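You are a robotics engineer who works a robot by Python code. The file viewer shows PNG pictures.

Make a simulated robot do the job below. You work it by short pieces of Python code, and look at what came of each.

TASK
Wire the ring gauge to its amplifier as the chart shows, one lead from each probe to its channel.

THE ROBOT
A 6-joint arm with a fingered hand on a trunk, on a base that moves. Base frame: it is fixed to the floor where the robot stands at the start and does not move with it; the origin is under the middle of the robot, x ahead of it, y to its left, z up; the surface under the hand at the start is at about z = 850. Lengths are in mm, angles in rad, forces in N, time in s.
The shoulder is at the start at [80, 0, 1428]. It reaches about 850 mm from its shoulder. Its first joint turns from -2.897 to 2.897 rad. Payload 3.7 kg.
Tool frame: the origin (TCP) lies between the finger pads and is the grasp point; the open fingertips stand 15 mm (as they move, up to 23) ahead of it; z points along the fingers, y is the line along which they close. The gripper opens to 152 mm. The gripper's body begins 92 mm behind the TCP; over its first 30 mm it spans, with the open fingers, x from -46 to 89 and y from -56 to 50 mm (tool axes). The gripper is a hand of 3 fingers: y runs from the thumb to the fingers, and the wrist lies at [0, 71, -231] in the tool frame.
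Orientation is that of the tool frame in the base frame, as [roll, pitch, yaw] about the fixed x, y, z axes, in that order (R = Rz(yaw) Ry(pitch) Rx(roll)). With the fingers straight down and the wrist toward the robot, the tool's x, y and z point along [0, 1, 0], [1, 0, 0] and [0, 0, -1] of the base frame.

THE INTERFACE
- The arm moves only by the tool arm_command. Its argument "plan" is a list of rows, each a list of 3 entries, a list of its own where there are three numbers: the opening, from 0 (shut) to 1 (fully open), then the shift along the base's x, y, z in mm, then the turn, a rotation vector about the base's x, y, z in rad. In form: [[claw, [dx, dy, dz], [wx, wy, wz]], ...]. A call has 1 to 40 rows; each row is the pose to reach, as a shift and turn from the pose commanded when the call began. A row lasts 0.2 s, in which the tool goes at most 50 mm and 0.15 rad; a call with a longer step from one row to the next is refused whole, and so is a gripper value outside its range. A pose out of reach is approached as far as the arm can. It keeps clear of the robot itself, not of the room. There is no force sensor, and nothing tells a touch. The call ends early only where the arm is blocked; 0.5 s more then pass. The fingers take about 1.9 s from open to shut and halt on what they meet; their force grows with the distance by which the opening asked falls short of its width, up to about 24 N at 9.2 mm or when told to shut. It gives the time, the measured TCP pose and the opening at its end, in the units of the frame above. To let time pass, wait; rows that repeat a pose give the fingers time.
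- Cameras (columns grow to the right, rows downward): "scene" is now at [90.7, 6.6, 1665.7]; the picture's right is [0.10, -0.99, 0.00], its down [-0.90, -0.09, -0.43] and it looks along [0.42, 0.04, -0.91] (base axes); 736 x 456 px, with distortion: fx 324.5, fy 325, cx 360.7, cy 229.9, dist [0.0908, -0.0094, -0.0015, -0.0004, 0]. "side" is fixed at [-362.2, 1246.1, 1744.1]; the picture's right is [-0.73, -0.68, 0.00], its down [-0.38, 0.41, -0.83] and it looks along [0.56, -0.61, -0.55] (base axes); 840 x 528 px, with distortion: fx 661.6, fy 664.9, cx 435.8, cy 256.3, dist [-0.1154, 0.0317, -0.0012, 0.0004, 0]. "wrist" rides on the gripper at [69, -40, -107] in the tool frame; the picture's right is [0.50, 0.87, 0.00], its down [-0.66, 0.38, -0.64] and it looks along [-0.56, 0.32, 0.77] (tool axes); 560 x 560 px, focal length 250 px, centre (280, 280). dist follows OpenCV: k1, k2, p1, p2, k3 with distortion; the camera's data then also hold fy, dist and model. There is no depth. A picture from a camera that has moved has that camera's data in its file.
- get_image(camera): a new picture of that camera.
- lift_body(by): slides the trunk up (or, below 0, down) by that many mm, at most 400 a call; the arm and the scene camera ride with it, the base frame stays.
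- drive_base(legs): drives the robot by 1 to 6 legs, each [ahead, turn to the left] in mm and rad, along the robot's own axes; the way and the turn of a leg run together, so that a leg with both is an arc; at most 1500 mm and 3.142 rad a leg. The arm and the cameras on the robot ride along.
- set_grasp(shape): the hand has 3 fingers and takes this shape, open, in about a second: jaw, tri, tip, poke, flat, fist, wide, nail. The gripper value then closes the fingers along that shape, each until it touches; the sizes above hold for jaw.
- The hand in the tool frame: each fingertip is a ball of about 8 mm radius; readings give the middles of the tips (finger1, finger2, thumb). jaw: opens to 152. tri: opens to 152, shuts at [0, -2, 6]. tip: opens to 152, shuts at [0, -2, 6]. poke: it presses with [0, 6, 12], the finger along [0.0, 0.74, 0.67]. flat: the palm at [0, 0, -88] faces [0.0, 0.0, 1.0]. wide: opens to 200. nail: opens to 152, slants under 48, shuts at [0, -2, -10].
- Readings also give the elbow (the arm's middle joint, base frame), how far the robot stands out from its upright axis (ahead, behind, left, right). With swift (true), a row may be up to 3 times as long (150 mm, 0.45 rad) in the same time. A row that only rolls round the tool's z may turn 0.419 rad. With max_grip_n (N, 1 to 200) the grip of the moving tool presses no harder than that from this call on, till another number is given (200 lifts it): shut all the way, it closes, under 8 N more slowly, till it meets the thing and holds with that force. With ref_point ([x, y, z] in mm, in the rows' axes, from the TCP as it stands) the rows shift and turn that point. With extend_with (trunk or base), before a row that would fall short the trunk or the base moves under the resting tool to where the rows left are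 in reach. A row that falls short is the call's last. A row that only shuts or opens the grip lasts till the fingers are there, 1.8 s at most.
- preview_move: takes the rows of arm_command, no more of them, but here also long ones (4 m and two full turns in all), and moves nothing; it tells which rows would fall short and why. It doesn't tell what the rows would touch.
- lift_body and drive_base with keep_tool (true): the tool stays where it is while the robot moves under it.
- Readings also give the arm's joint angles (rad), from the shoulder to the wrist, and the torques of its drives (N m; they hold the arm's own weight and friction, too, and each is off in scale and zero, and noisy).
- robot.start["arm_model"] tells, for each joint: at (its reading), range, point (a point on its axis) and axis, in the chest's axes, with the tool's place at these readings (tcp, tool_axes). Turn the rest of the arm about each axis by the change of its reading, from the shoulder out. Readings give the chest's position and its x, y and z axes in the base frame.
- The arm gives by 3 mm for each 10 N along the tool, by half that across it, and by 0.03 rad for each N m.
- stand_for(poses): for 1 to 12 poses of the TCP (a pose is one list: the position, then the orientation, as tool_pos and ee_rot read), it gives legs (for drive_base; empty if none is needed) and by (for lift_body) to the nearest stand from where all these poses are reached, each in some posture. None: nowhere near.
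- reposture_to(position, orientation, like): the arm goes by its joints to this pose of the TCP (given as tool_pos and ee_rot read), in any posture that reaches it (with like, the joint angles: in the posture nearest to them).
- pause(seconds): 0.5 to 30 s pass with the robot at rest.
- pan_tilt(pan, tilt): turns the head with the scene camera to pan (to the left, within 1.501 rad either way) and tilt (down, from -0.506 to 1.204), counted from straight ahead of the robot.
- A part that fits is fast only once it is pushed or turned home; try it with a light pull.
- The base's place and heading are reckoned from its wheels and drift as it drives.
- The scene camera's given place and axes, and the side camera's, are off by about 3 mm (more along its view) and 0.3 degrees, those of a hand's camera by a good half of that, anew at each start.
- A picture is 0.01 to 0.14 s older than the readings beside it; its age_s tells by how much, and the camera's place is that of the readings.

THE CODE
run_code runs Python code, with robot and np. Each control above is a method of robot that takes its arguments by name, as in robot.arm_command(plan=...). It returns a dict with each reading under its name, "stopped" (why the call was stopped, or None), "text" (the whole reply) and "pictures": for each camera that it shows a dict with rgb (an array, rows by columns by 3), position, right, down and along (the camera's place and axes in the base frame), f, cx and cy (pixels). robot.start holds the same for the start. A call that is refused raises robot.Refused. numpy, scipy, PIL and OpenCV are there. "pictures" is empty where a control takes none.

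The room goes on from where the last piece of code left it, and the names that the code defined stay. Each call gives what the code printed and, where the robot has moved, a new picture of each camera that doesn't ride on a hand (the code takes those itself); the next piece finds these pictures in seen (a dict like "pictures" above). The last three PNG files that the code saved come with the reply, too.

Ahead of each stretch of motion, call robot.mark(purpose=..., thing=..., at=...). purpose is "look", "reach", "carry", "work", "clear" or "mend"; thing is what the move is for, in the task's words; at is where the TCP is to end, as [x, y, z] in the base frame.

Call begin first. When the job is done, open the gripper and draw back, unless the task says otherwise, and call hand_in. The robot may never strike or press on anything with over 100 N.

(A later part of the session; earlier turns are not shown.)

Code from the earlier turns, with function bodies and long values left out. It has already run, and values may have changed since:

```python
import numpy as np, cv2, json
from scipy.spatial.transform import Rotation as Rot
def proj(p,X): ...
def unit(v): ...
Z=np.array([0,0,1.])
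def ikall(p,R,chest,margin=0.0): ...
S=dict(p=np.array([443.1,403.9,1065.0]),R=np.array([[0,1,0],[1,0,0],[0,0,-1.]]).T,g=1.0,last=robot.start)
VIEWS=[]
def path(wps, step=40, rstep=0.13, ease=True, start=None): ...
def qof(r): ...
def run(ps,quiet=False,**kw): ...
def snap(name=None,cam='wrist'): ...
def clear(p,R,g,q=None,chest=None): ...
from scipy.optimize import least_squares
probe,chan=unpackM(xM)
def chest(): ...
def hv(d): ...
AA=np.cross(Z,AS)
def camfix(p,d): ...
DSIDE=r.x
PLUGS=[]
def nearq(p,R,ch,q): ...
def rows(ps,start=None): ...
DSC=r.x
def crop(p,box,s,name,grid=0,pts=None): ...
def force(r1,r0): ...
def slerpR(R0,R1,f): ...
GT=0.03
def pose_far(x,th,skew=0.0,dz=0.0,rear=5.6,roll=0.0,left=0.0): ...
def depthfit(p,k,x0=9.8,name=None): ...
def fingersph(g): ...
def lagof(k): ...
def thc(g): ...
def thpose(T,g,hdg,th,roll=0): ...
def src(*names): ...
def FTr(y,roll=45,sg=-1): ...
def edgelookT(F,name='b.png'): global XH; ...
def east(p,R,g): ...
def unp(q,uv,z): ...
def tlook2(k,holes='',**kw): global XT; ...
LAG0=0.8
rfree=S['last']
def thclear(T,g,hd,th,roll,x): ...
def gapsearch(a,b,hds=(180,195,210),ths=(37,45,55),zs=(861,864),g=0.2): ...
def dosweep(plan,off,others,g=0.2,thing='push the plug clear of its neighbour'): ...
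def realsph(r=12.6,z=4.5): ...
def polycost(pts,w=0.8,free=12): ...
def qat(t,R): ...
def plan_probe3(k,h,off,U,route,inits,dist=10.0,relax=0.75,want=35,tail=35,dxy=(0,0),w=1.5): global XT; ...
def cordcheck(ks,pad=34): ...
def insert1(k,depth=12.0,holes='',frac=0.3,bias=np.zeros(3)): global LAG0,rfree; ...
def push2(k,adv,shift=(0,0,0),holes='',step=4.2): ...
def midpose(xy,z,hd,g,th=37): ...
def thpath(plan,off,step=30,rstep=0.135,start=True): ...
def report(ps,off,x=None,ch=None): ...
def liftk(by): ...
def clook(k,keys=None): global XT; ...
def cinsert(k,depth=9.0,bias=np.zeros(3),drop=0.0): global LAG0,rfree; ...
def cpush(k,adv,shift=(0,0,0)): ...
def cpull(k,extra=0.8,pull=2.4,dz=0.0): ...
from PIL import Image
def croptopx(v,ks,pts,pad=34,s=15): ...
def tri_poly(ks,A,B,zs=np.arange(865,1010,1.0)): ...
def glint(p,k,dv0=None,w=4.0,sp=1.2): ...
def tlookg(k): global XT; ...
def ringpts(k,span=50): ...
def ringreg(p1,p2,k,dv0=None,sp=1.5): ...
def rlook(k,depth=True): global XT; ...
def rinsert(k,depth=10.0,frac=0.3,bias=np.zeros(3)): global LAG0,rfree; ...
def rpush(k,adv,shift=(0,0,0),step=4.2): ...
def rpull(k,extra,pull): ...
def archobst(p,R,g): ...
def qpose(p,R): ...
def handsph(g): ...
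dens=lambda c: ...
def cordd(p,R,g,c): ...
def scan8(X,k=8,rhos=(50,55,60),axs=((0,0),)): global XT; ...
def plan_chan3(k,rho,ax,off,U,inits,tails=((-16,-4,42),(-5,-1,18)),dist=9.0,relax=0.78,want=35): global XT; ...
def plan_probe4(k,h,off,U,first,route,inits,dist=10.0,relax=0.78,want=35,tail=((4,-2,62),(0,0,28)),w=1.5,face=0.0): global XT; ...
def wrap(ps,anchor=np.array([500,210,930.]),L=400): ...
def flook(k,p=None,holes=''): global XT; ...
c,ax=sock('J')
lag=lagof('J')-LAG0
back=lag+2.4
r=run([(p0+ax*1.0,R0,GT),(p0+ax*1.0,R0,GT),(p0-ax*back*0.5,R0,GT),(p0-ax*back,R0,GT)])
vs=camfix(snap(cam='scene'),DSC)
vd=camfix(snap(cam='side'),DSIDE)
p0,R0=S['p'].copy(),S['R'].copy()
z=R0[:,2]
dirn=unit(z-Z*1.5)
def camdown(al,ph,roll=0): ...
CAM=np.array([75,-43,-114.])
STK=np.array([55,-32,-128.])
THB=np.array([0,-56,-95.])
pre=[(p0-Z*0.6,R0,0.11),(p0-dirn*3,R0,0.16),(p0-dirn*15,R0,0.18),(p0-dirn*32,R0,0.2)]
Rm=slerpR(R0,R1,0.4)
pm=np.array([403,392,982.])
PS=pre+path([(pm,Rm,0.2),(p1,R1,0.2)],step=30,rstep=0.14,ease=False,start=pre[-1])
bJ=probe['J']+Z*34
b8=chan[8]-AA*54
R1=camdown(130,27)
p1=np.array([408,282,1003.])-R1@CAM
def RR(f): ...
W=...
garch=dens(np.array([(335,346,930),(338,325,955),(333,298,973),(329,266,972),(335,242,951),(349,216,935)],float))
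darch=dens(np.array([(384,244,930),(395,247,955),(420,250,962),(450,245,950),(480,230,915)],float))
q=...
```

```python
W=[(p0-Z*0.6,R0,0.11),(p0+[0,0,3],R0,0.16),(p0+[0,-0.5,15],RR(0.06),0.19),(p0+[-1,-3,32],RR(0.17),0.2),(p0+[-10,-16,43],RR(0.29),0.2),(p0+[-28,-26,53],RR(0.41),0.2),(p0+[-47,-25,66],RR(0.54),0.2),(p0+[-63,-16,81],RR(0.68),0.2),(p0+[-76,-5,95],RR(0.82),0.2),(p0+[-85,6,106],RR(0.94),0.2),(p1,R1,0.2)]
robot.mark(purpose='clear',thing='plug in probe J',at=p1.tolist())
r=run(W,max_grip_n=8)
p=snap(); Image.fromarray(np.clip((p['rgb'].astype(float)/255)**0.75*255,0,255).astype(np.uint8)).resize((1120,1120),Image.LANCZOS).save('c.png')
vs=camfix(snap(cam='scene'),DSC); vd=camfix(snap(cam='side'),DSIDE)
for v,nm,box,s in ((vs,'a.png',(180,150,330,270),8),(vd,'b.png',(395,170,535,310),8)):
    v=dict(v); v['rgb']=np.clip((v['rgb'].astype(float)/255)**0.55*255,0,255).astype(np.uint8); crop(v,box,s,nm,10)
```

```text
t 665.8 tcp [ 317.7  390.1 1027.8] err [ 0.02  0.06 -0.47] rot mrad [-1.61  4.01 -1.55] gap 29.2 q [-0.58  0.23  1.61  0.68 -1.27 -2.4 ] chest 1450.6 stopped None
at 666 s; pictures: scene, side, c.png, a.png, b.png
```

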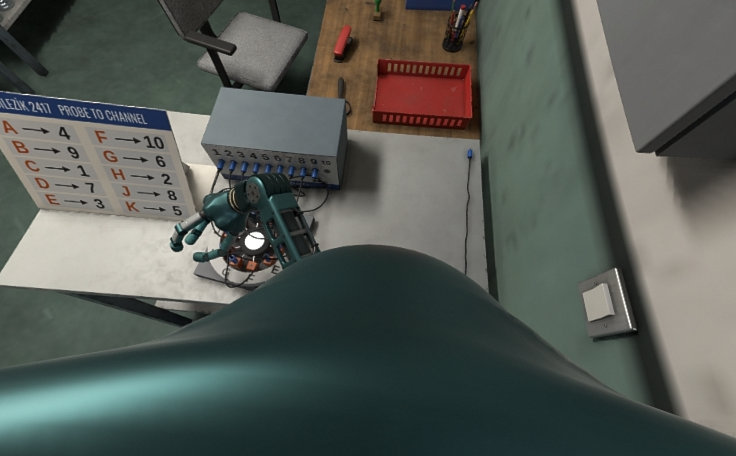

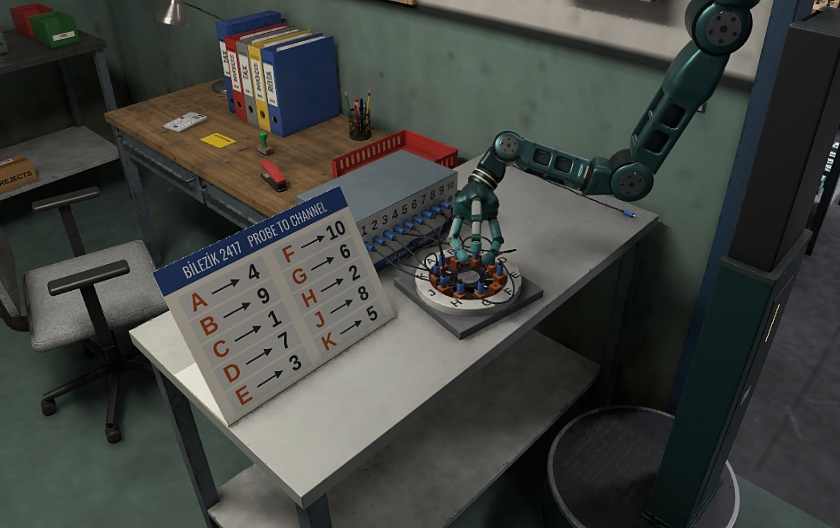

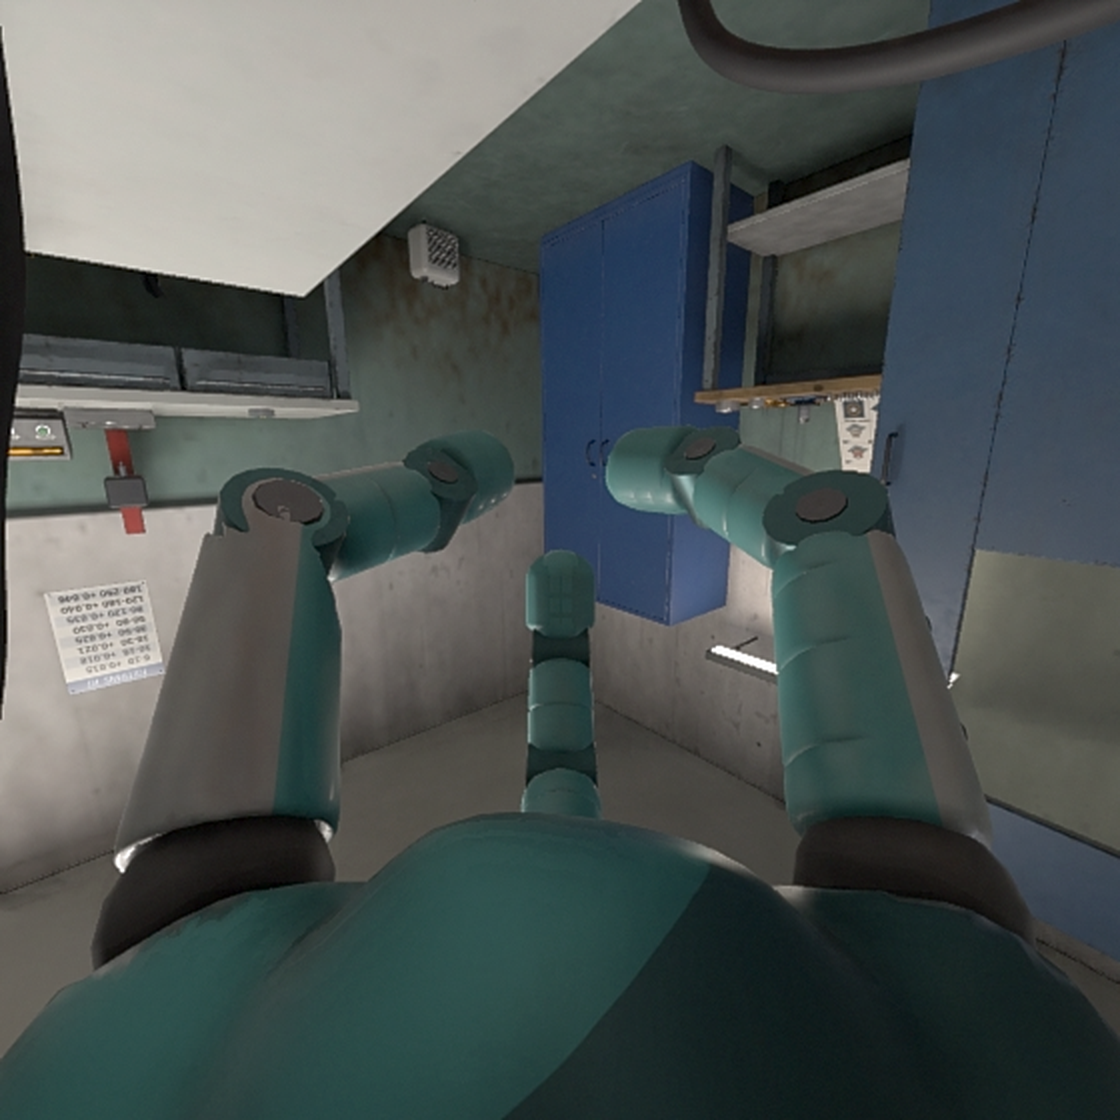

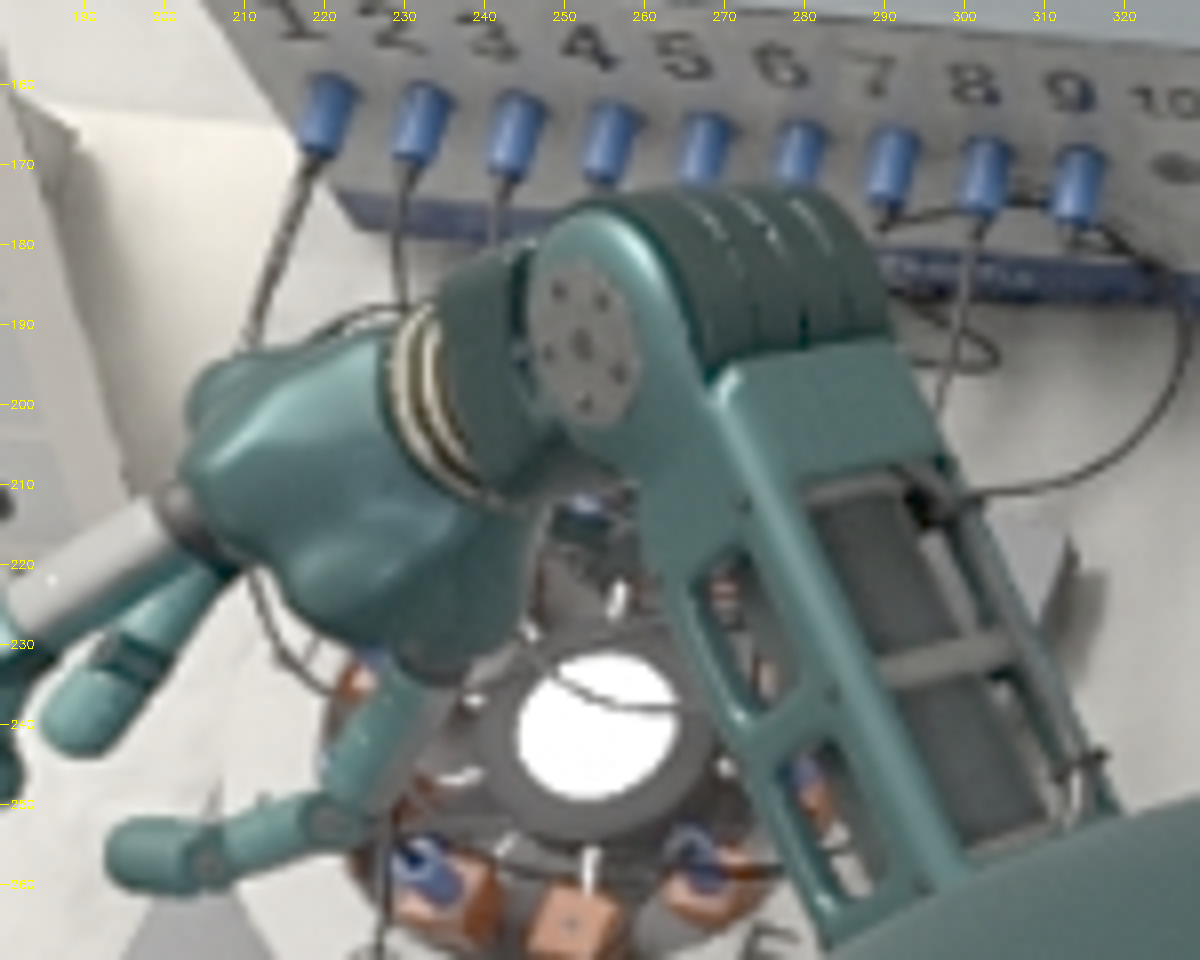

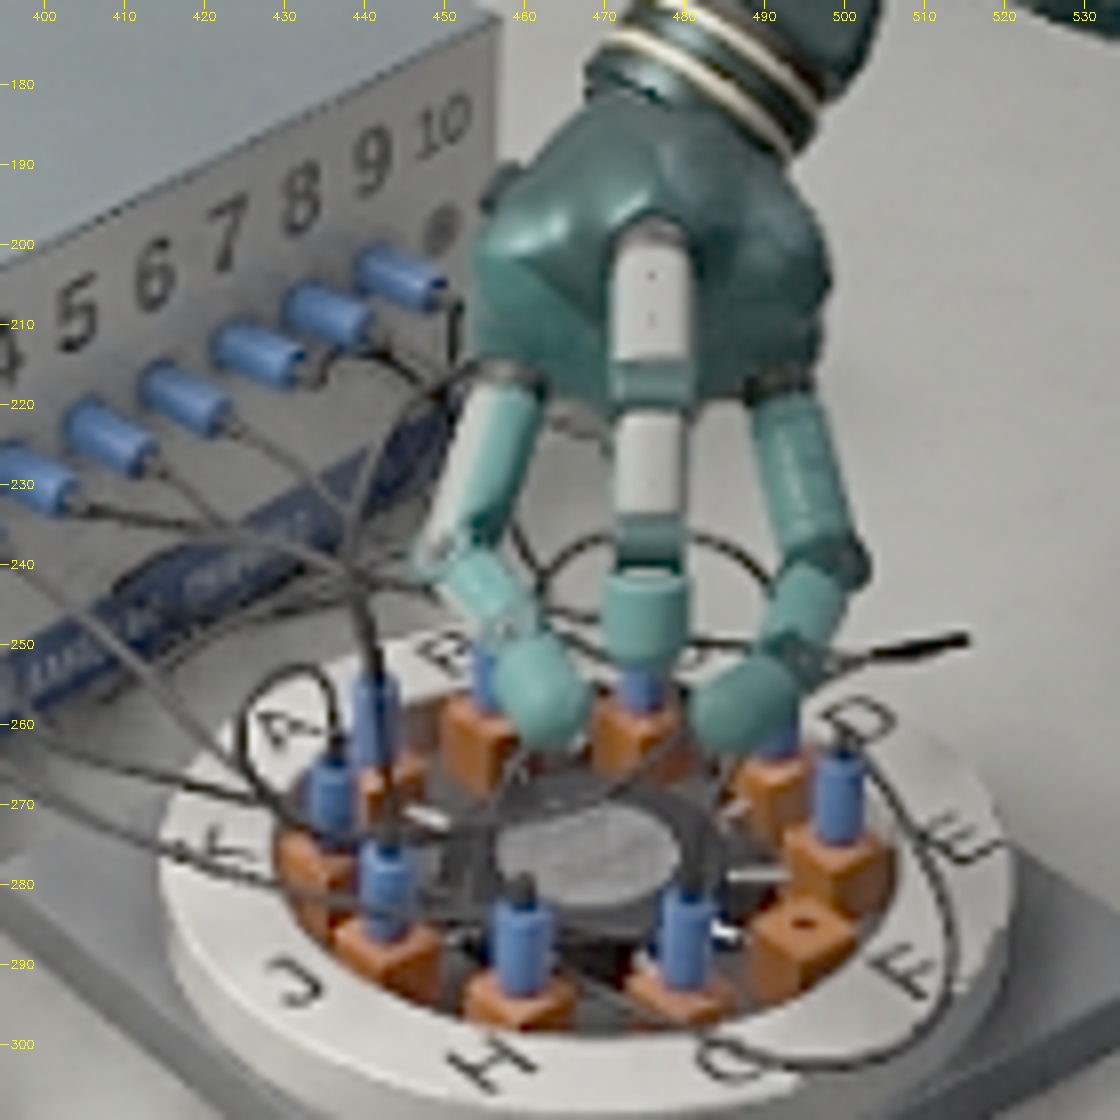

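```python
R2=camdown(128,8); p2=np.array([384,308,1012.])-R2@CAM
W=path([(p2,R2,0.2)],step=30,rstep=0.12); q=qof(S['last'])
for p_,R_,g_ in W:
    q=nearq(p_,R_,chest(),q); st=p_+R_@STK; Hs=fingersph(g_); P=Hs[:,:3]@R_.T+p_
    da=[round(float((np.linalg.norm(P[:,None]-a[None],axis=2).min(1)-Hs[:,3]).min())) for a in (garch,darch)]
    print(p_.round(),'cam',(p_+R_@CAM).round(),{k:round(float(v)) for k,v in clear(p_,R_,g_,q,chest()).items() if v<70},da,'cord',round(np.linalg.norm(st-bJ)+np.linalg.norm(b8-st)+20),q.round(2))
print(robot.preview_move(plan=rows(W))['text'].split('\n')[0])
stalk=np.array([S['p']+S['R']@(np.array([35,-20,-137.])+(CAM-[35,-20,-137.])*f) for f in np.linspace(0,1,5)]); print(stalk.round())
for v,nm,box,s in ((vs,'a.png',(215,175,305,245),12),(vd,'b.png',(425,195,505,265),13)):
    v=dict(v); v['rgb']=np.clip((v['rgb'].astype(float)/255)**0.5*255,0,255).astype(np.uint8); crop(v,box,s,nm,10,proj(v,stalk))
```

```text
[ 316.  393. 1038.] cam [ 404.  286. 1004.] {'plugs': 66} [56, 40] cord 340 [-0.57  0.23  1.61  0.73 -1.26 -2.39]
[ 312.  399. 1056.] cam [ 397.  294. 1007.] {} [54, 49] cord 346 [-0.56  0.23  1.6   0.83 -1.24 -2.37]
[ 309.  404. 1074.] cam [ 388.  303. 1010.] {} [49, 60] cord 353 [-0.55  0.22  1.58  0.94 -1.21 -2.36]
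[ 307.  407. 1082.] cam [ 384.  308. 1012.] {} [47, 65] cord 357 [-0.55  0.22  1.58  0.98 -1.2  -2.35]
every row is in reach
[[ 408.  282. 1055.]
 [ 408.  282. 1042.]
 [ 408.  282. 1029.]
 [ 408.  282. 1016.]
 [ 408.  282. 1003.]]
at 666 s; pictures: scene, side, a.png, b.png
```

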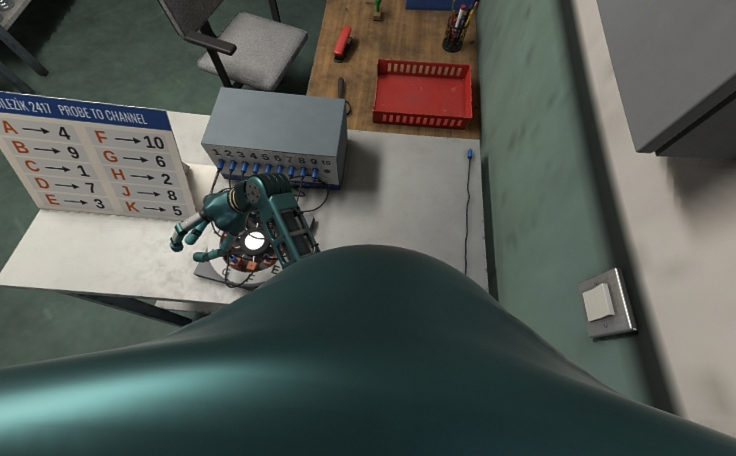

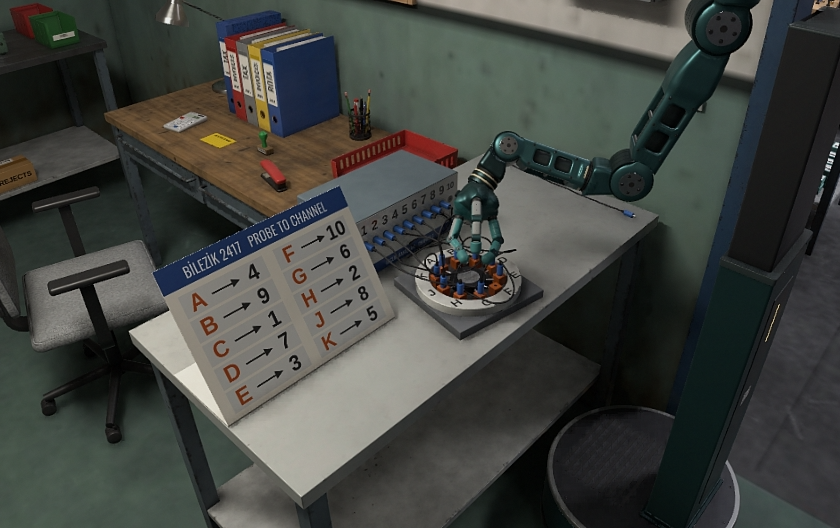

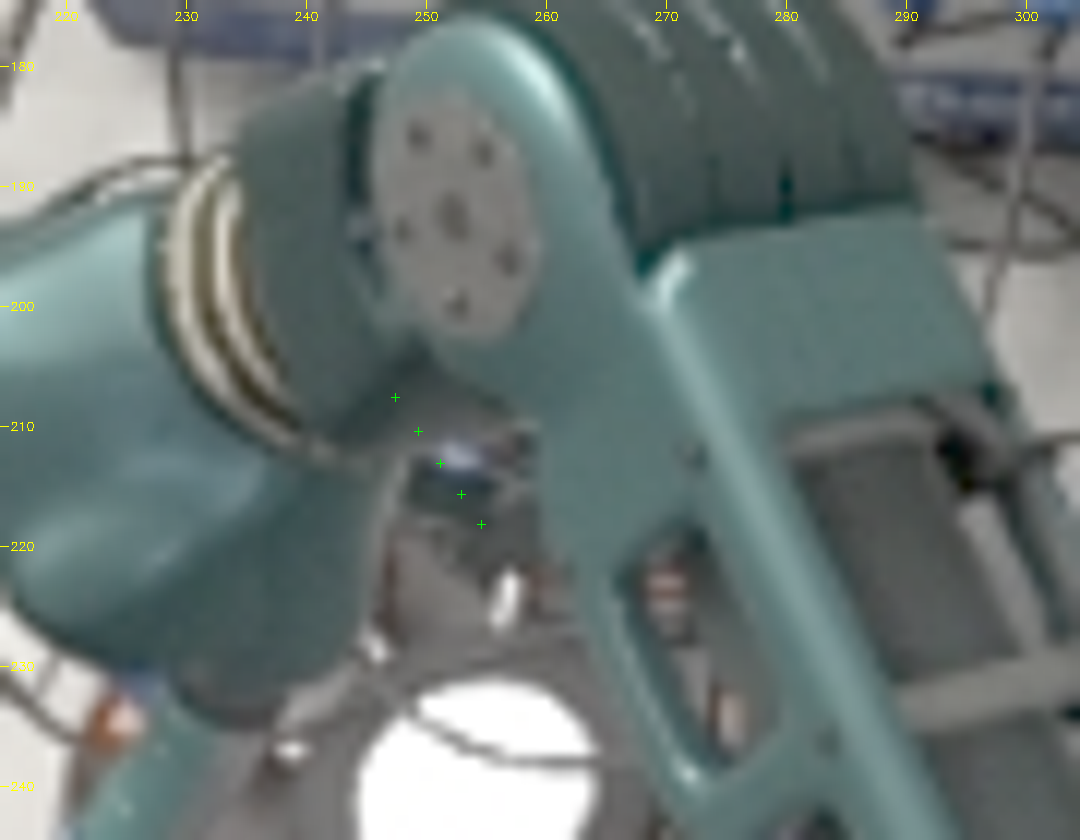

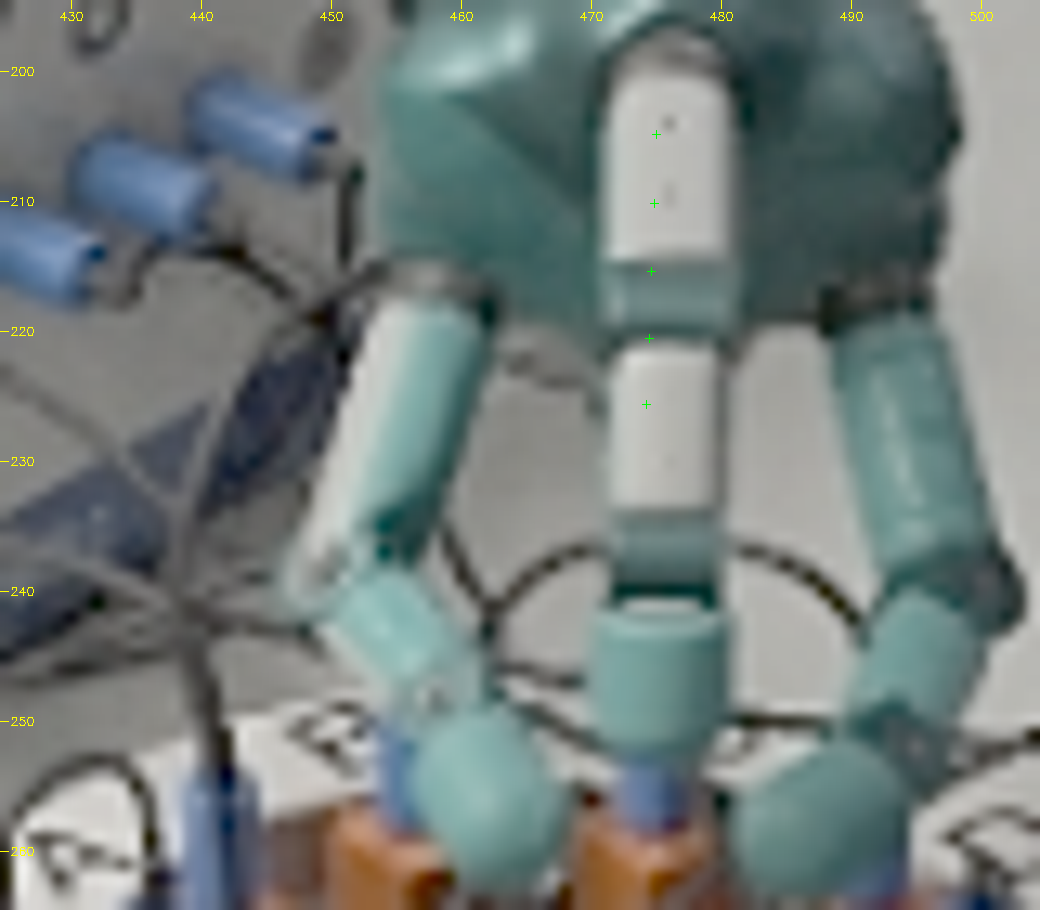

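```python
R2=camdown(126,8); p2=np.array([376,315,1014.])-R2@CAM
W=path([(p2,R2,0.2)],step=30,rstep=0.12)
robot.mark(purpose='mend',thing="slip the hand camera out from under probe J's cord",at=p2.tolist())
r=run(W)
def views(boxs=(180,150,330,270),boxd=(395,170,535,310),s=8):
    global vs,vd
    vs=camfix(snap(cam='scene'),DSC); vd=camfix(snap(cam='side'),DSIDE)
    for v,nm,box in ((vs,'a.png',boxs),(vd,'b.png',boxd)):
        v=dict(v); v['rgb']=np.clip((v['rgb'].astype(float)/255)**0.55*255,0,255).astype(np.uint8); crop(v,box,s,nm,10)
views()
```

```text
t 667.2 tcp [ 303.3  415.9 1082.6] err [ 0.52 -0.32 -1.14] rot mrad [ 2.78 -0.48 -0.86] gap 29.2 q [-0.58  0.2   1.61  0.95 -1.15 -2.3 ] chest 1450.6 stopped None
at 667 s; pictures: scene, side, a.png, b.png
```

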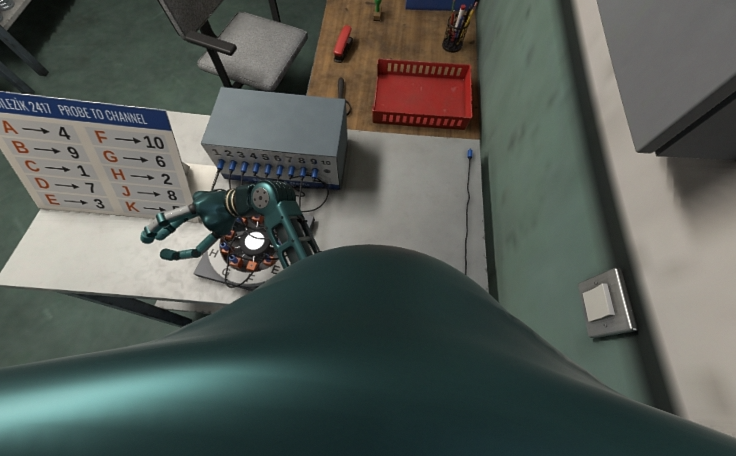

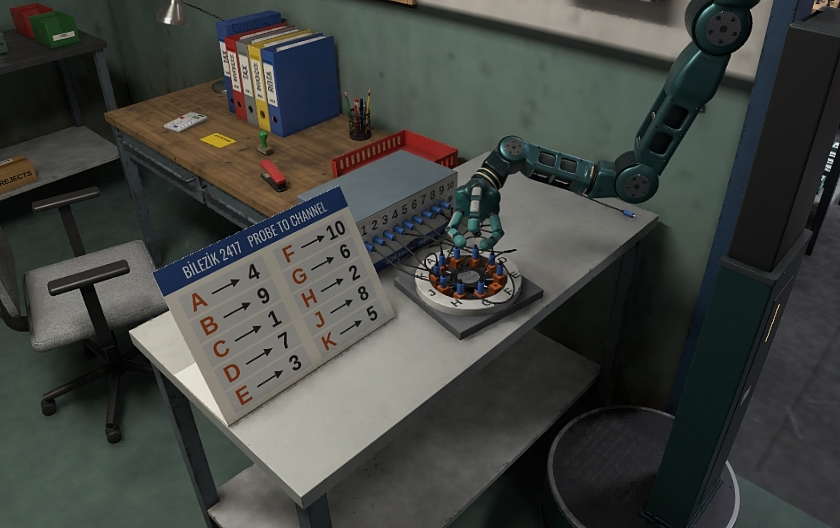

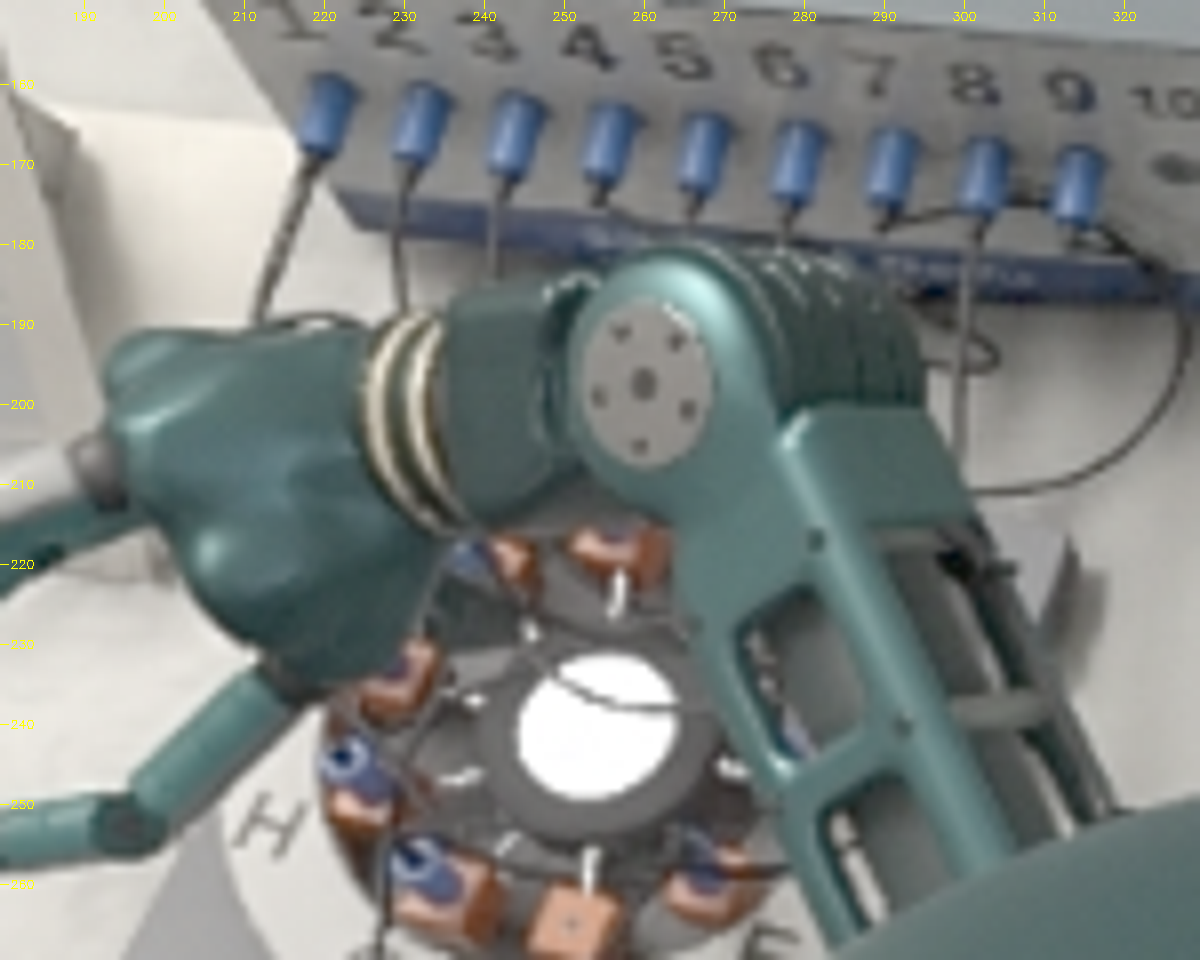

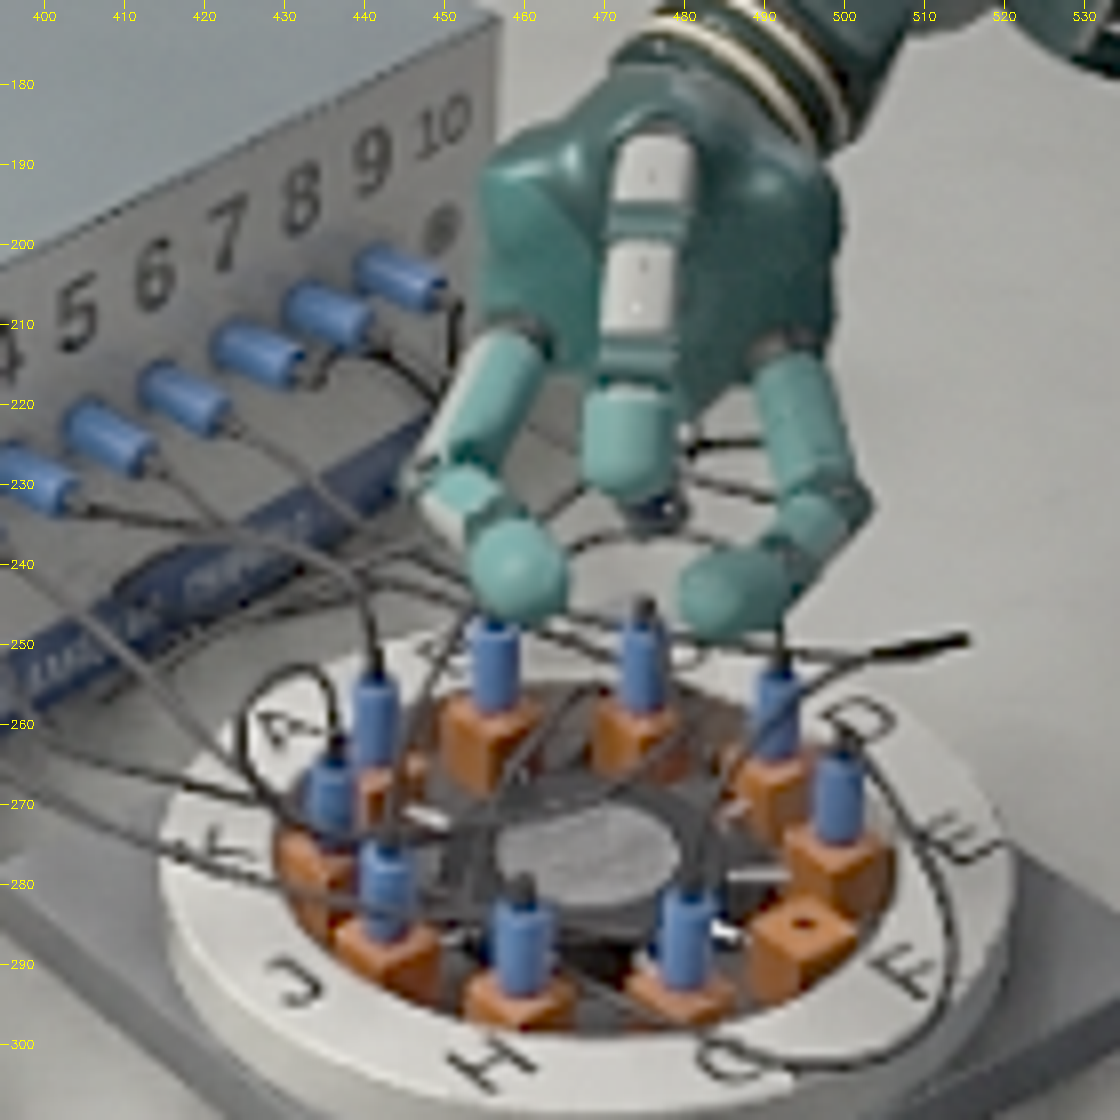

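```python
P=[]
for u in ((466,231),(481,225),(490,225)):
    for z in (960,980,1000,1020,1040):
        X=least_squares(lambda x:proj(vd,np.array([[x[0],x[1],z]]))[0]-u,[400,280]).x; P.append(np.r_[X,z]); print(u,np.round(P[-1]),proj(vs,P[-1][None])[0].round())
v=dict(vs); v['rgb']=np.clip((v['rgb'].astype(float)/255)**0.5*255,0,255).astype(np.uint8); crop(v,(215,195,295,255),14,'a.png',10,proj(vs,np.array(P)))
v=dict(vd); v['rgb']=np.clip((v['rgb'].astype(float)/255)**0.6*255,0,255).astype(np.uint8); crop(v,(445,205,510,255),16,'b.png',10)
print(S['p']+S['R']@CAM,proj(vs,(S['p']+S['R']@CAM)[None]))
```

```text
(466, 231) [451. 257. 960.] [274. 212.]
(466, 231) [431. 282. 980.] [260. 214.]
(466, 231) [ 410.  307. 1000.] [244. 217.]
(466, 231) [ 389.  333. 1020.] [228. 220.]
(466, 231) [ 368.  358. 1040.] [210. 223.]
(481, 225) [443. 213. 960.] [291. 216.]
(481, 225) [423. 240. 980.] [276. 219.]
(481, 225) [ 402.  266. 1000.] [261. 222.]
(481, 225) [ 381.  292. 1020.] [245. 225.]
(481, 225) [ 361.  319. 1040.] [227. 228.]
(490, 225) [428. 199. 960.] [295. 222.]
(490, 225) [408. 226. 980.] [281. 225.]
(490, 225) [ 388.  253. 1000.] [266. 228.]
(490, 225) [ 367.  279. 1020.] [249. 231.]
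(490, 225) [ 347.  306. 1040.] [231. 235.]
[ 376.  315. 1014.] [[235.18 227.26]]
at 667 s; pictures: a.png, b.png
```

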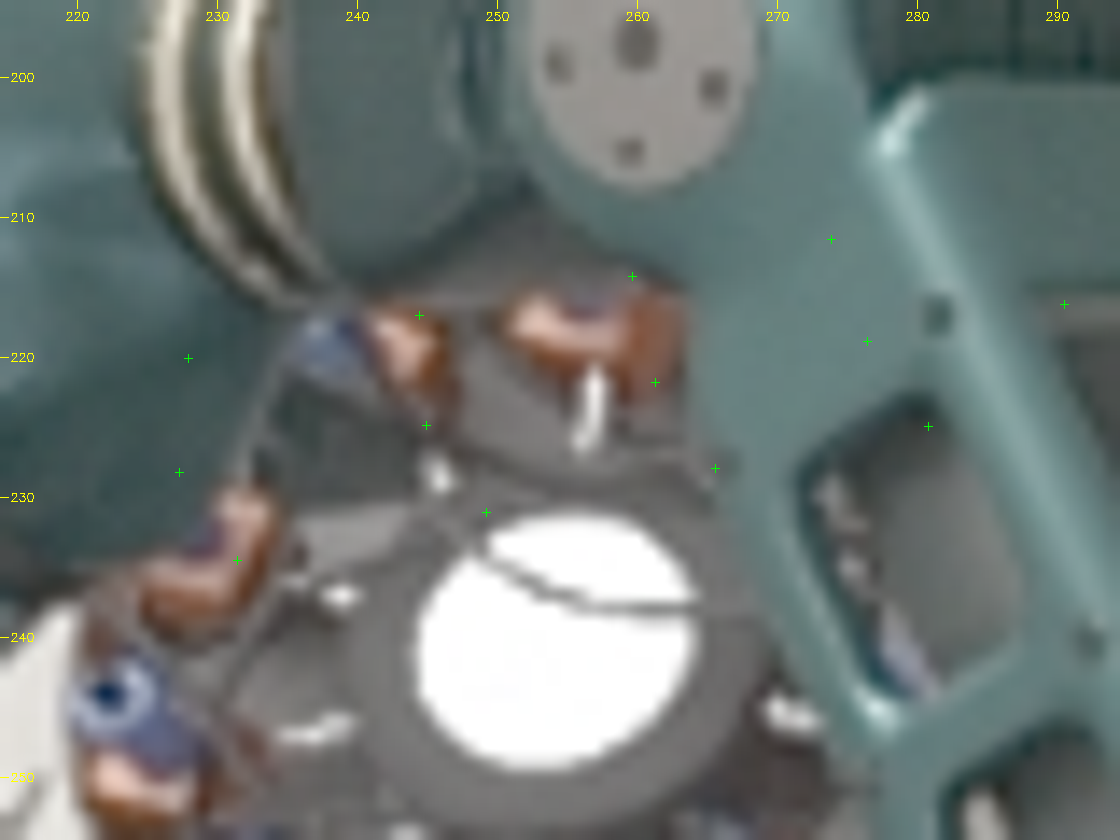

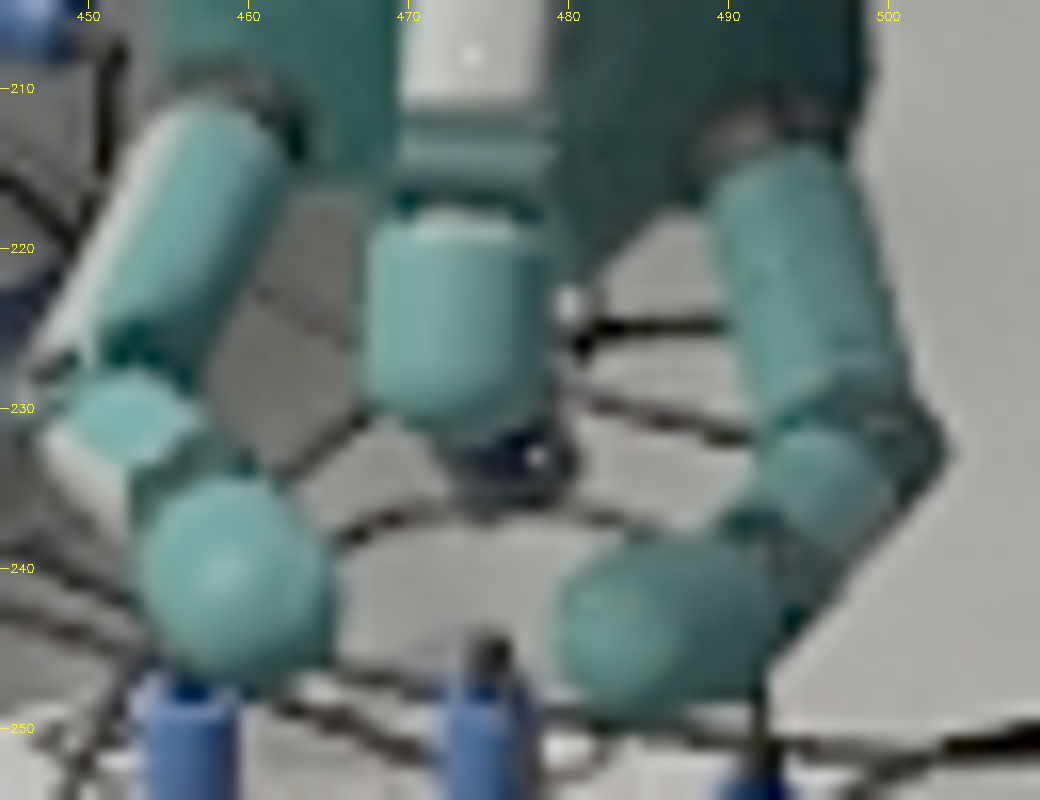

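```python
X10=np.array([294.2,-243.5,np.radians(176.5)])
for hd,th in ((188,44),(194,44),(194,50),(197,50)):
    T=np.array([298,-262.5,862]); P_=thpose(T,0.2,hd,th,0); s=[q for q in ikall(*P_[:2],chest()) if q[4]<0]; s2=[q for q in ikall(P_[0]+Z*45,P_[1],chest()) if q[4]<0]
    print(hd,th,round(thclear(T,0.2,hd,th,0,X10),1),{k:round(float(v),1) for k,v in clear(*P_,s[0] if s else None,chest()).items() if v<60},np.round(s[0],2) if s else None,np.round(s2[0],2) if s2 else None)
for y,h in ((-215,168),(-205,166)):
    pg,Rg=pose_far(np.array([298,y,np.radians(h)]),37,3,0,9.8); s=[q for q in ikall(pg,Rg,chest()) if q[4]<0]; print(y,{k:round(float(v),1) for k,v in clear(pg,Rg,0.2,s[0] if s else None,chest()).items() if v<60},np.round(s[0],2) if s else None)
```

```text
188 44 3.1 {'table': 1.2, 'wall': 12.0} [ 0.44  0.26  1.17 -0.71 -1.44 -2.82] [ 0.44  0.24  1.39 -0.7  -1.58 -2.94]
194 44 3.1 {'table': 1.2, 'wall': 17.8} [ 0.42  0.21  1.25 -0.71 -1.4  -2.9 ] None
194 50 3.1 {'table': 1.2, 'wall': 14.6} [ 0.46  0.15  1.39 -0.64 -1.37 -2.93] None
197 50 3.1 {'table': 1.2, 'wall': 17.1} [ 0.46  0.12  1.42 -0.63 -1.34 -2.98] None
-215 {'table': -3.7, 'wall': 20.6} [ 0.43  0.54  0.62 -0.71 -1.51 -2.48]
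-205 {'table': -3.7, 'wall': 28.8} [ 0.42  0.53  0.63 -0.69 -1.54 -2.45]
at 667 s; pictures: none, as the robot has not moved
```

```python
views()
print(S['p'],S['R'],S['g'],qof(S['last']),chest())
Image.fromarray(snap(cam='scene')['rgb']).save('c.png')
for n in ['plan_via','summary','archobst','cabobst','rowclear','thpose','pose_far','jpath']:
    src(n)
```

```text
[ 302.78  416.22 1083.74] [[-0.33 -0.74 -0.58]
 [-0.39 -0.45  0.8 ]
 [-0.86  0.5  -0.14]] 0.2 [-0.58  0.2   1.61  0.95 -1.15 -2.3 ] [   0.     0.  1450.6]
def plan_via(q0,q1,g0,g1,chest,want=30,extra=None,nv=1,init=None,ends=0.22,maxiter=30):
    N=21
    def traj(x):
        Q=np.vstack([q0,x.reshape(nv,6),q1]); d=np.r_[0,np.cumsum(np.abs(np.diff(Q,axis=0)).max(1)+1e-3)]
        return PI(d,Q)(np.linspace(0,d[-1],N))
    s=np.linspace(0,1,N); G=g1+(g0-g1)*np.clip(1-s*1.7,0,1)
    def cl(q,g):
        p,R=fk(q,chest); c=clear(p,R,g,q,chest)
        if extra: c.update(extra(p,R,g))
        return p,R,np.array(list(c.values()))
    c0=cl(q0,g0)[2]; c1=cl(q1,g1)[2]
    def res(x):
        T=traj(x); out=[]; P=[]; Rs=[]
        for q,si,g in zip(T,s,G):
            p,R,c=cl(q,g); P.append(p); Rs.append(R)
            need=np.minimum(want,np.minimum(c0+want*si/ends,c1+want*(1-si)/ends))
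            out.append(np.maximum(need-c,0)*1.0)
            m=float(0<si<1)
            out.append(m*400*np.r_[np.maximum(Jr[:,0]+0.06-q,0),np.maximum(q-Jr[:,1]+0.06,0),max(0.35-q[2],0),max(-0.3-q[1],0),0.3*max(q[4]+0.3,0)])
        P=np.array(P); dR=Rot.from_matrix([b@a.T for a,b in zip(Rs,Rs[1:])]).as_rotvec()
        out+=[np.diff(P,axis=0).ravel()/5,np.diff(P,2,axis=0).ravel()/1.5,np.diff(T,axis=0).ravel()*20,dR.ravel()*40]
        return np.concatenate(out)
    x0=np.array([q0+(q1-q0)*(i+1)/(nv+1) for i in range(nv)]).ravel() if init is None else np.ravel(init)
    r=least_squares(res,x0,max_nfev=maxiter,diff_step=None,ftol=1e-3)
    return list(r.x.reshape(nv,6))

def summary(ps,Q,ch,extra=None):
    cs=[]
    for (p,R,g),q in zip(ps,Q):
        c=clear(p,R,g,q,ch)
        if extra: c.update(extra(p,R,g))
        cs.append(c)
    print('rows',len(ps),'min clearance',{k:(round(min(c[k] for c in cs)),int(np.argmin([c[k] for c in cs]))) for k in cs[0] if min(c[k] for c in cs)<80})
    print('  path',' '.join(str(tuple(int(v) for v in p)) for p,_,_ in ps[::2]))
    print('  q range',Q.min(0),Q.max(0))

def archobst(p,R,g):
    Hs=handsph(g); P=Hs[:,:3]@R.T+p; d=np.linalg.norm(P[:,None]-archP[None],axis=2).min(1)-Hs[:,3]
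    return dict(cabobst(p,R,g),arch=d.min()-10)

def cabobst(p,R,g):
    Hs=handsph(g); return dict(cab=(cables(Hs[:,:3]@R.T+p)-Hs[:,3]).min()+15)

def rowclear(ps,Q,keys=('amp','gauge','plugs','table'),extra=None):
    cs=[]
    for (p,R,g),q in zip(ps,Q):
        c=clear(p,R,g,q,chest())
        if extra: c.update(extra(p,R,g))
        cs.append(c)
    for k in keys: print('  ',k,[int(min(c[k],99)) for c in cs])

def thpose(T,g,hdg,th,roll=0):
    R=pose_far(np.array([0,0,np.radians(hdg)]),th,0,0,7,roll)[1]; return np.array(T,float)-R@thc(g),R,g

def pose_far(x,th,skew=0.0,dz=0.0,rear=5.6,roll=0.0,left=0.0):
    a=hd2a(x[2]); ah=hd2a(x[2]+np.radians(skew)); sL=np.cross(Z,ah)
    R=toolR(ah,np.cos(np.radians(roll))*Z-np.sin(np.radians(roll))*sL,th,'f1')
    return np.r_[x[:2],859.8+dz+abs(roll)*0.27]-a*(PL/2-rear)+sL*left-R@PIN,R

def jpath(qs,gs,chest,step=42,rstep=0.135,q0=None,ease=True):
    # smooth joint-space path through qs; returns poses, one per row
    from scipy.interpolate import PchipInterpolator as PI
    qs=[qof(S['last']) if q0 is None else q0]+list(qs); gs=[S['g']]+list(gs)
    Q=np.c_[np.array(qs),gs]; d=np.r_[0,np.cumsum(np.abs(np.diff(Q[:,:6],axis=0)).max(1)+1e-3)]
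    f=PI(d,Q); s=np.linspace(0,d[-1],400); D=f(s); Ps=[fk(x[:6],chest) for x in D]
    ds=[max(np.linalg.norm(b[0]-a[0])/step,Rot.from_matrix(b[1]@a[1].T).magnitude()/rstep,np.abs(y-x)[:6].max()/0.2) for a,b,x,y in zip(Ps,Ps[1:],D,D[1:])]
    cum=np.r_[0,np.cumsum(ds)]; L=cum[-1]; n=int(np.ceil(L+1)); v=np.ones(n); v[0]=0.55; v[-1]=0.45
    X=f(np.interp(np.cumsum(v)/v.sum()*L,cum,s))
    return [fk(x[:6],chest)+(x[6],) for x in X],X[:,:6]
at 667 s; pictures: a.png, b.png, c.png
```

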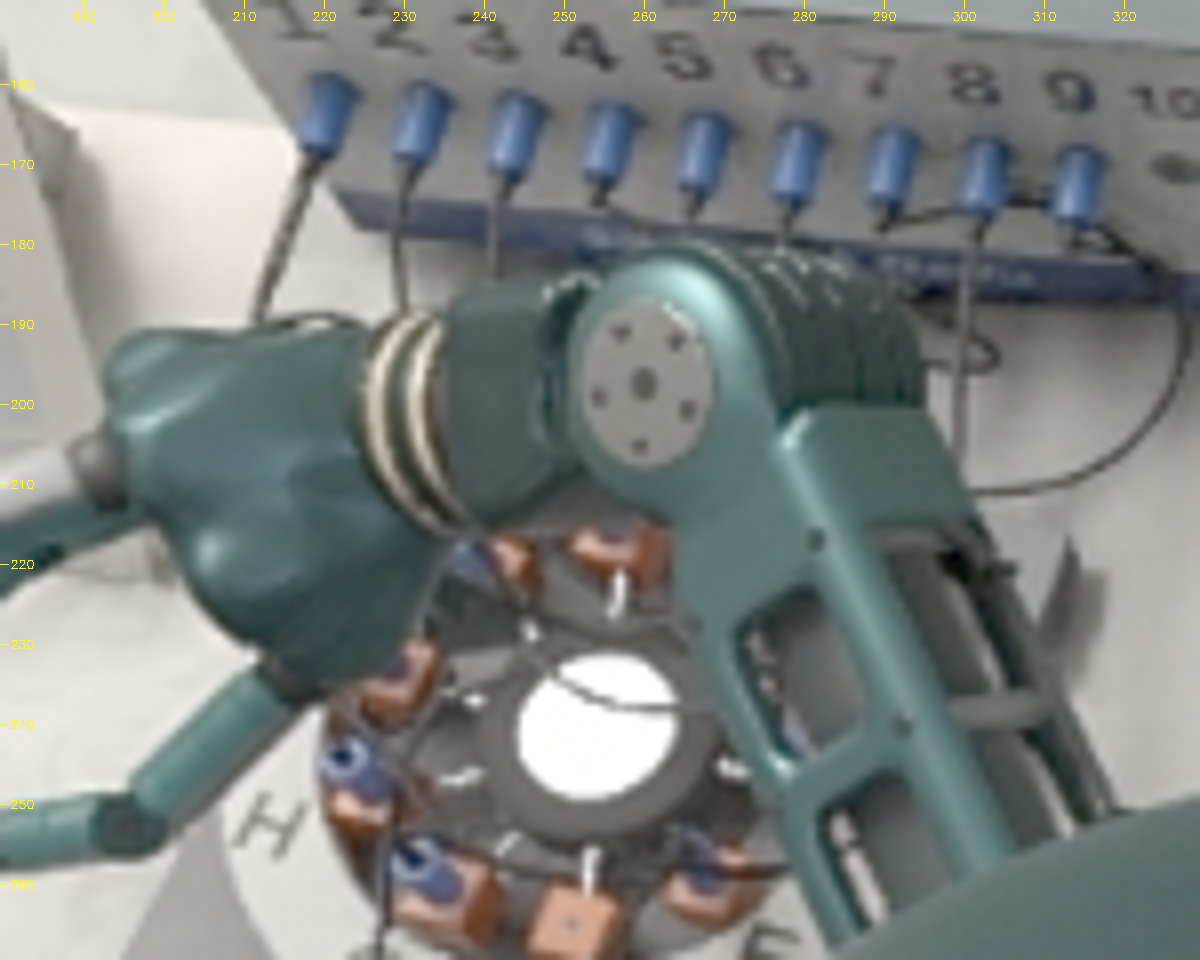

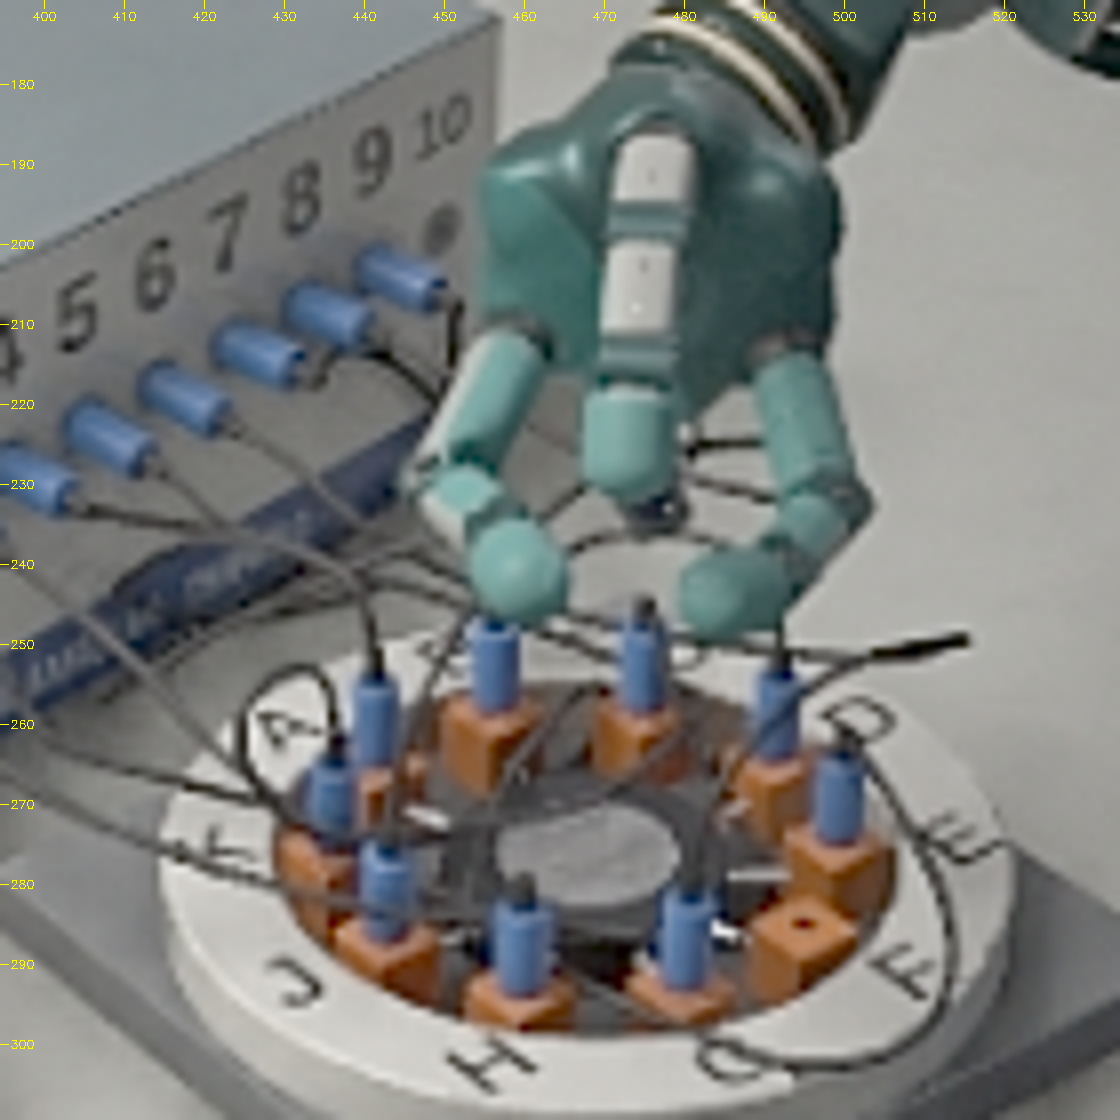

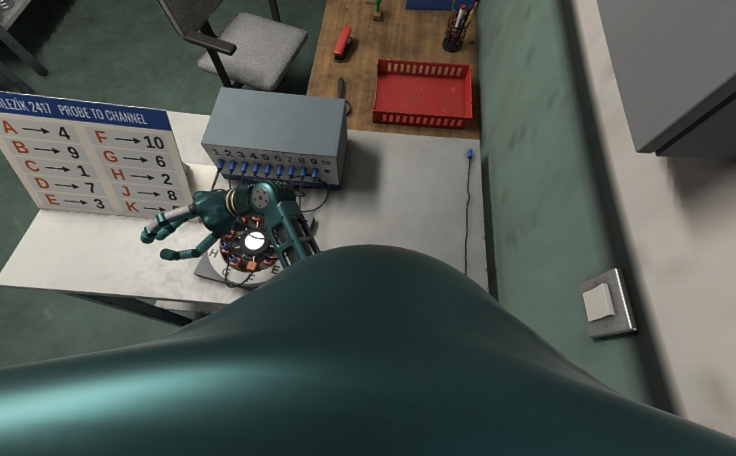

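```python
p0,R0=S['p'].copy(),S['R'].copy()
ps=path([(p0+[-30,0,14],R0,0.2),(p0+[-48,-8,42],R0,0.2)],step=22,ease=False)
for p_,R_,g_ in ps: print(p_,np.round(nearq(p_,R_,chest(),qof(S['last'])),2),(p_+R_@CAM).round())
print(robot.preview_move(plan=rows(ps))['text'][:300])
```

```text
[ 287.53  416.22 1090.86] [-0.6   0.16  1.69  0.92 -1.16 -2.25] [ 361.  315. 1021.]
[ 272.49  416.09 1098.21] [-0.63  0.13  1.76  0.89 -1.16 -2.2 ] [ 346.  315. 1028.]
[ 263.64  412.15 1111.98] [-0.63  0.11  1.83  0.87 -1.2  -2.15] [ 337.  311. 1042.]
[ 254.78  408.22 1125.74] [-0.64  0.1   1.91  0.85 -1.23 -2.09] [ 328.  307. 1056.]
every row is in reach
fingertips at the last pose, as now bent (base frame): [[236.0, 400.0, 1113.0], [250.0, 416.0, 1148.0], [269.0, 424.0, 1113.0]]
at 667 s; pictures: scene, side
```

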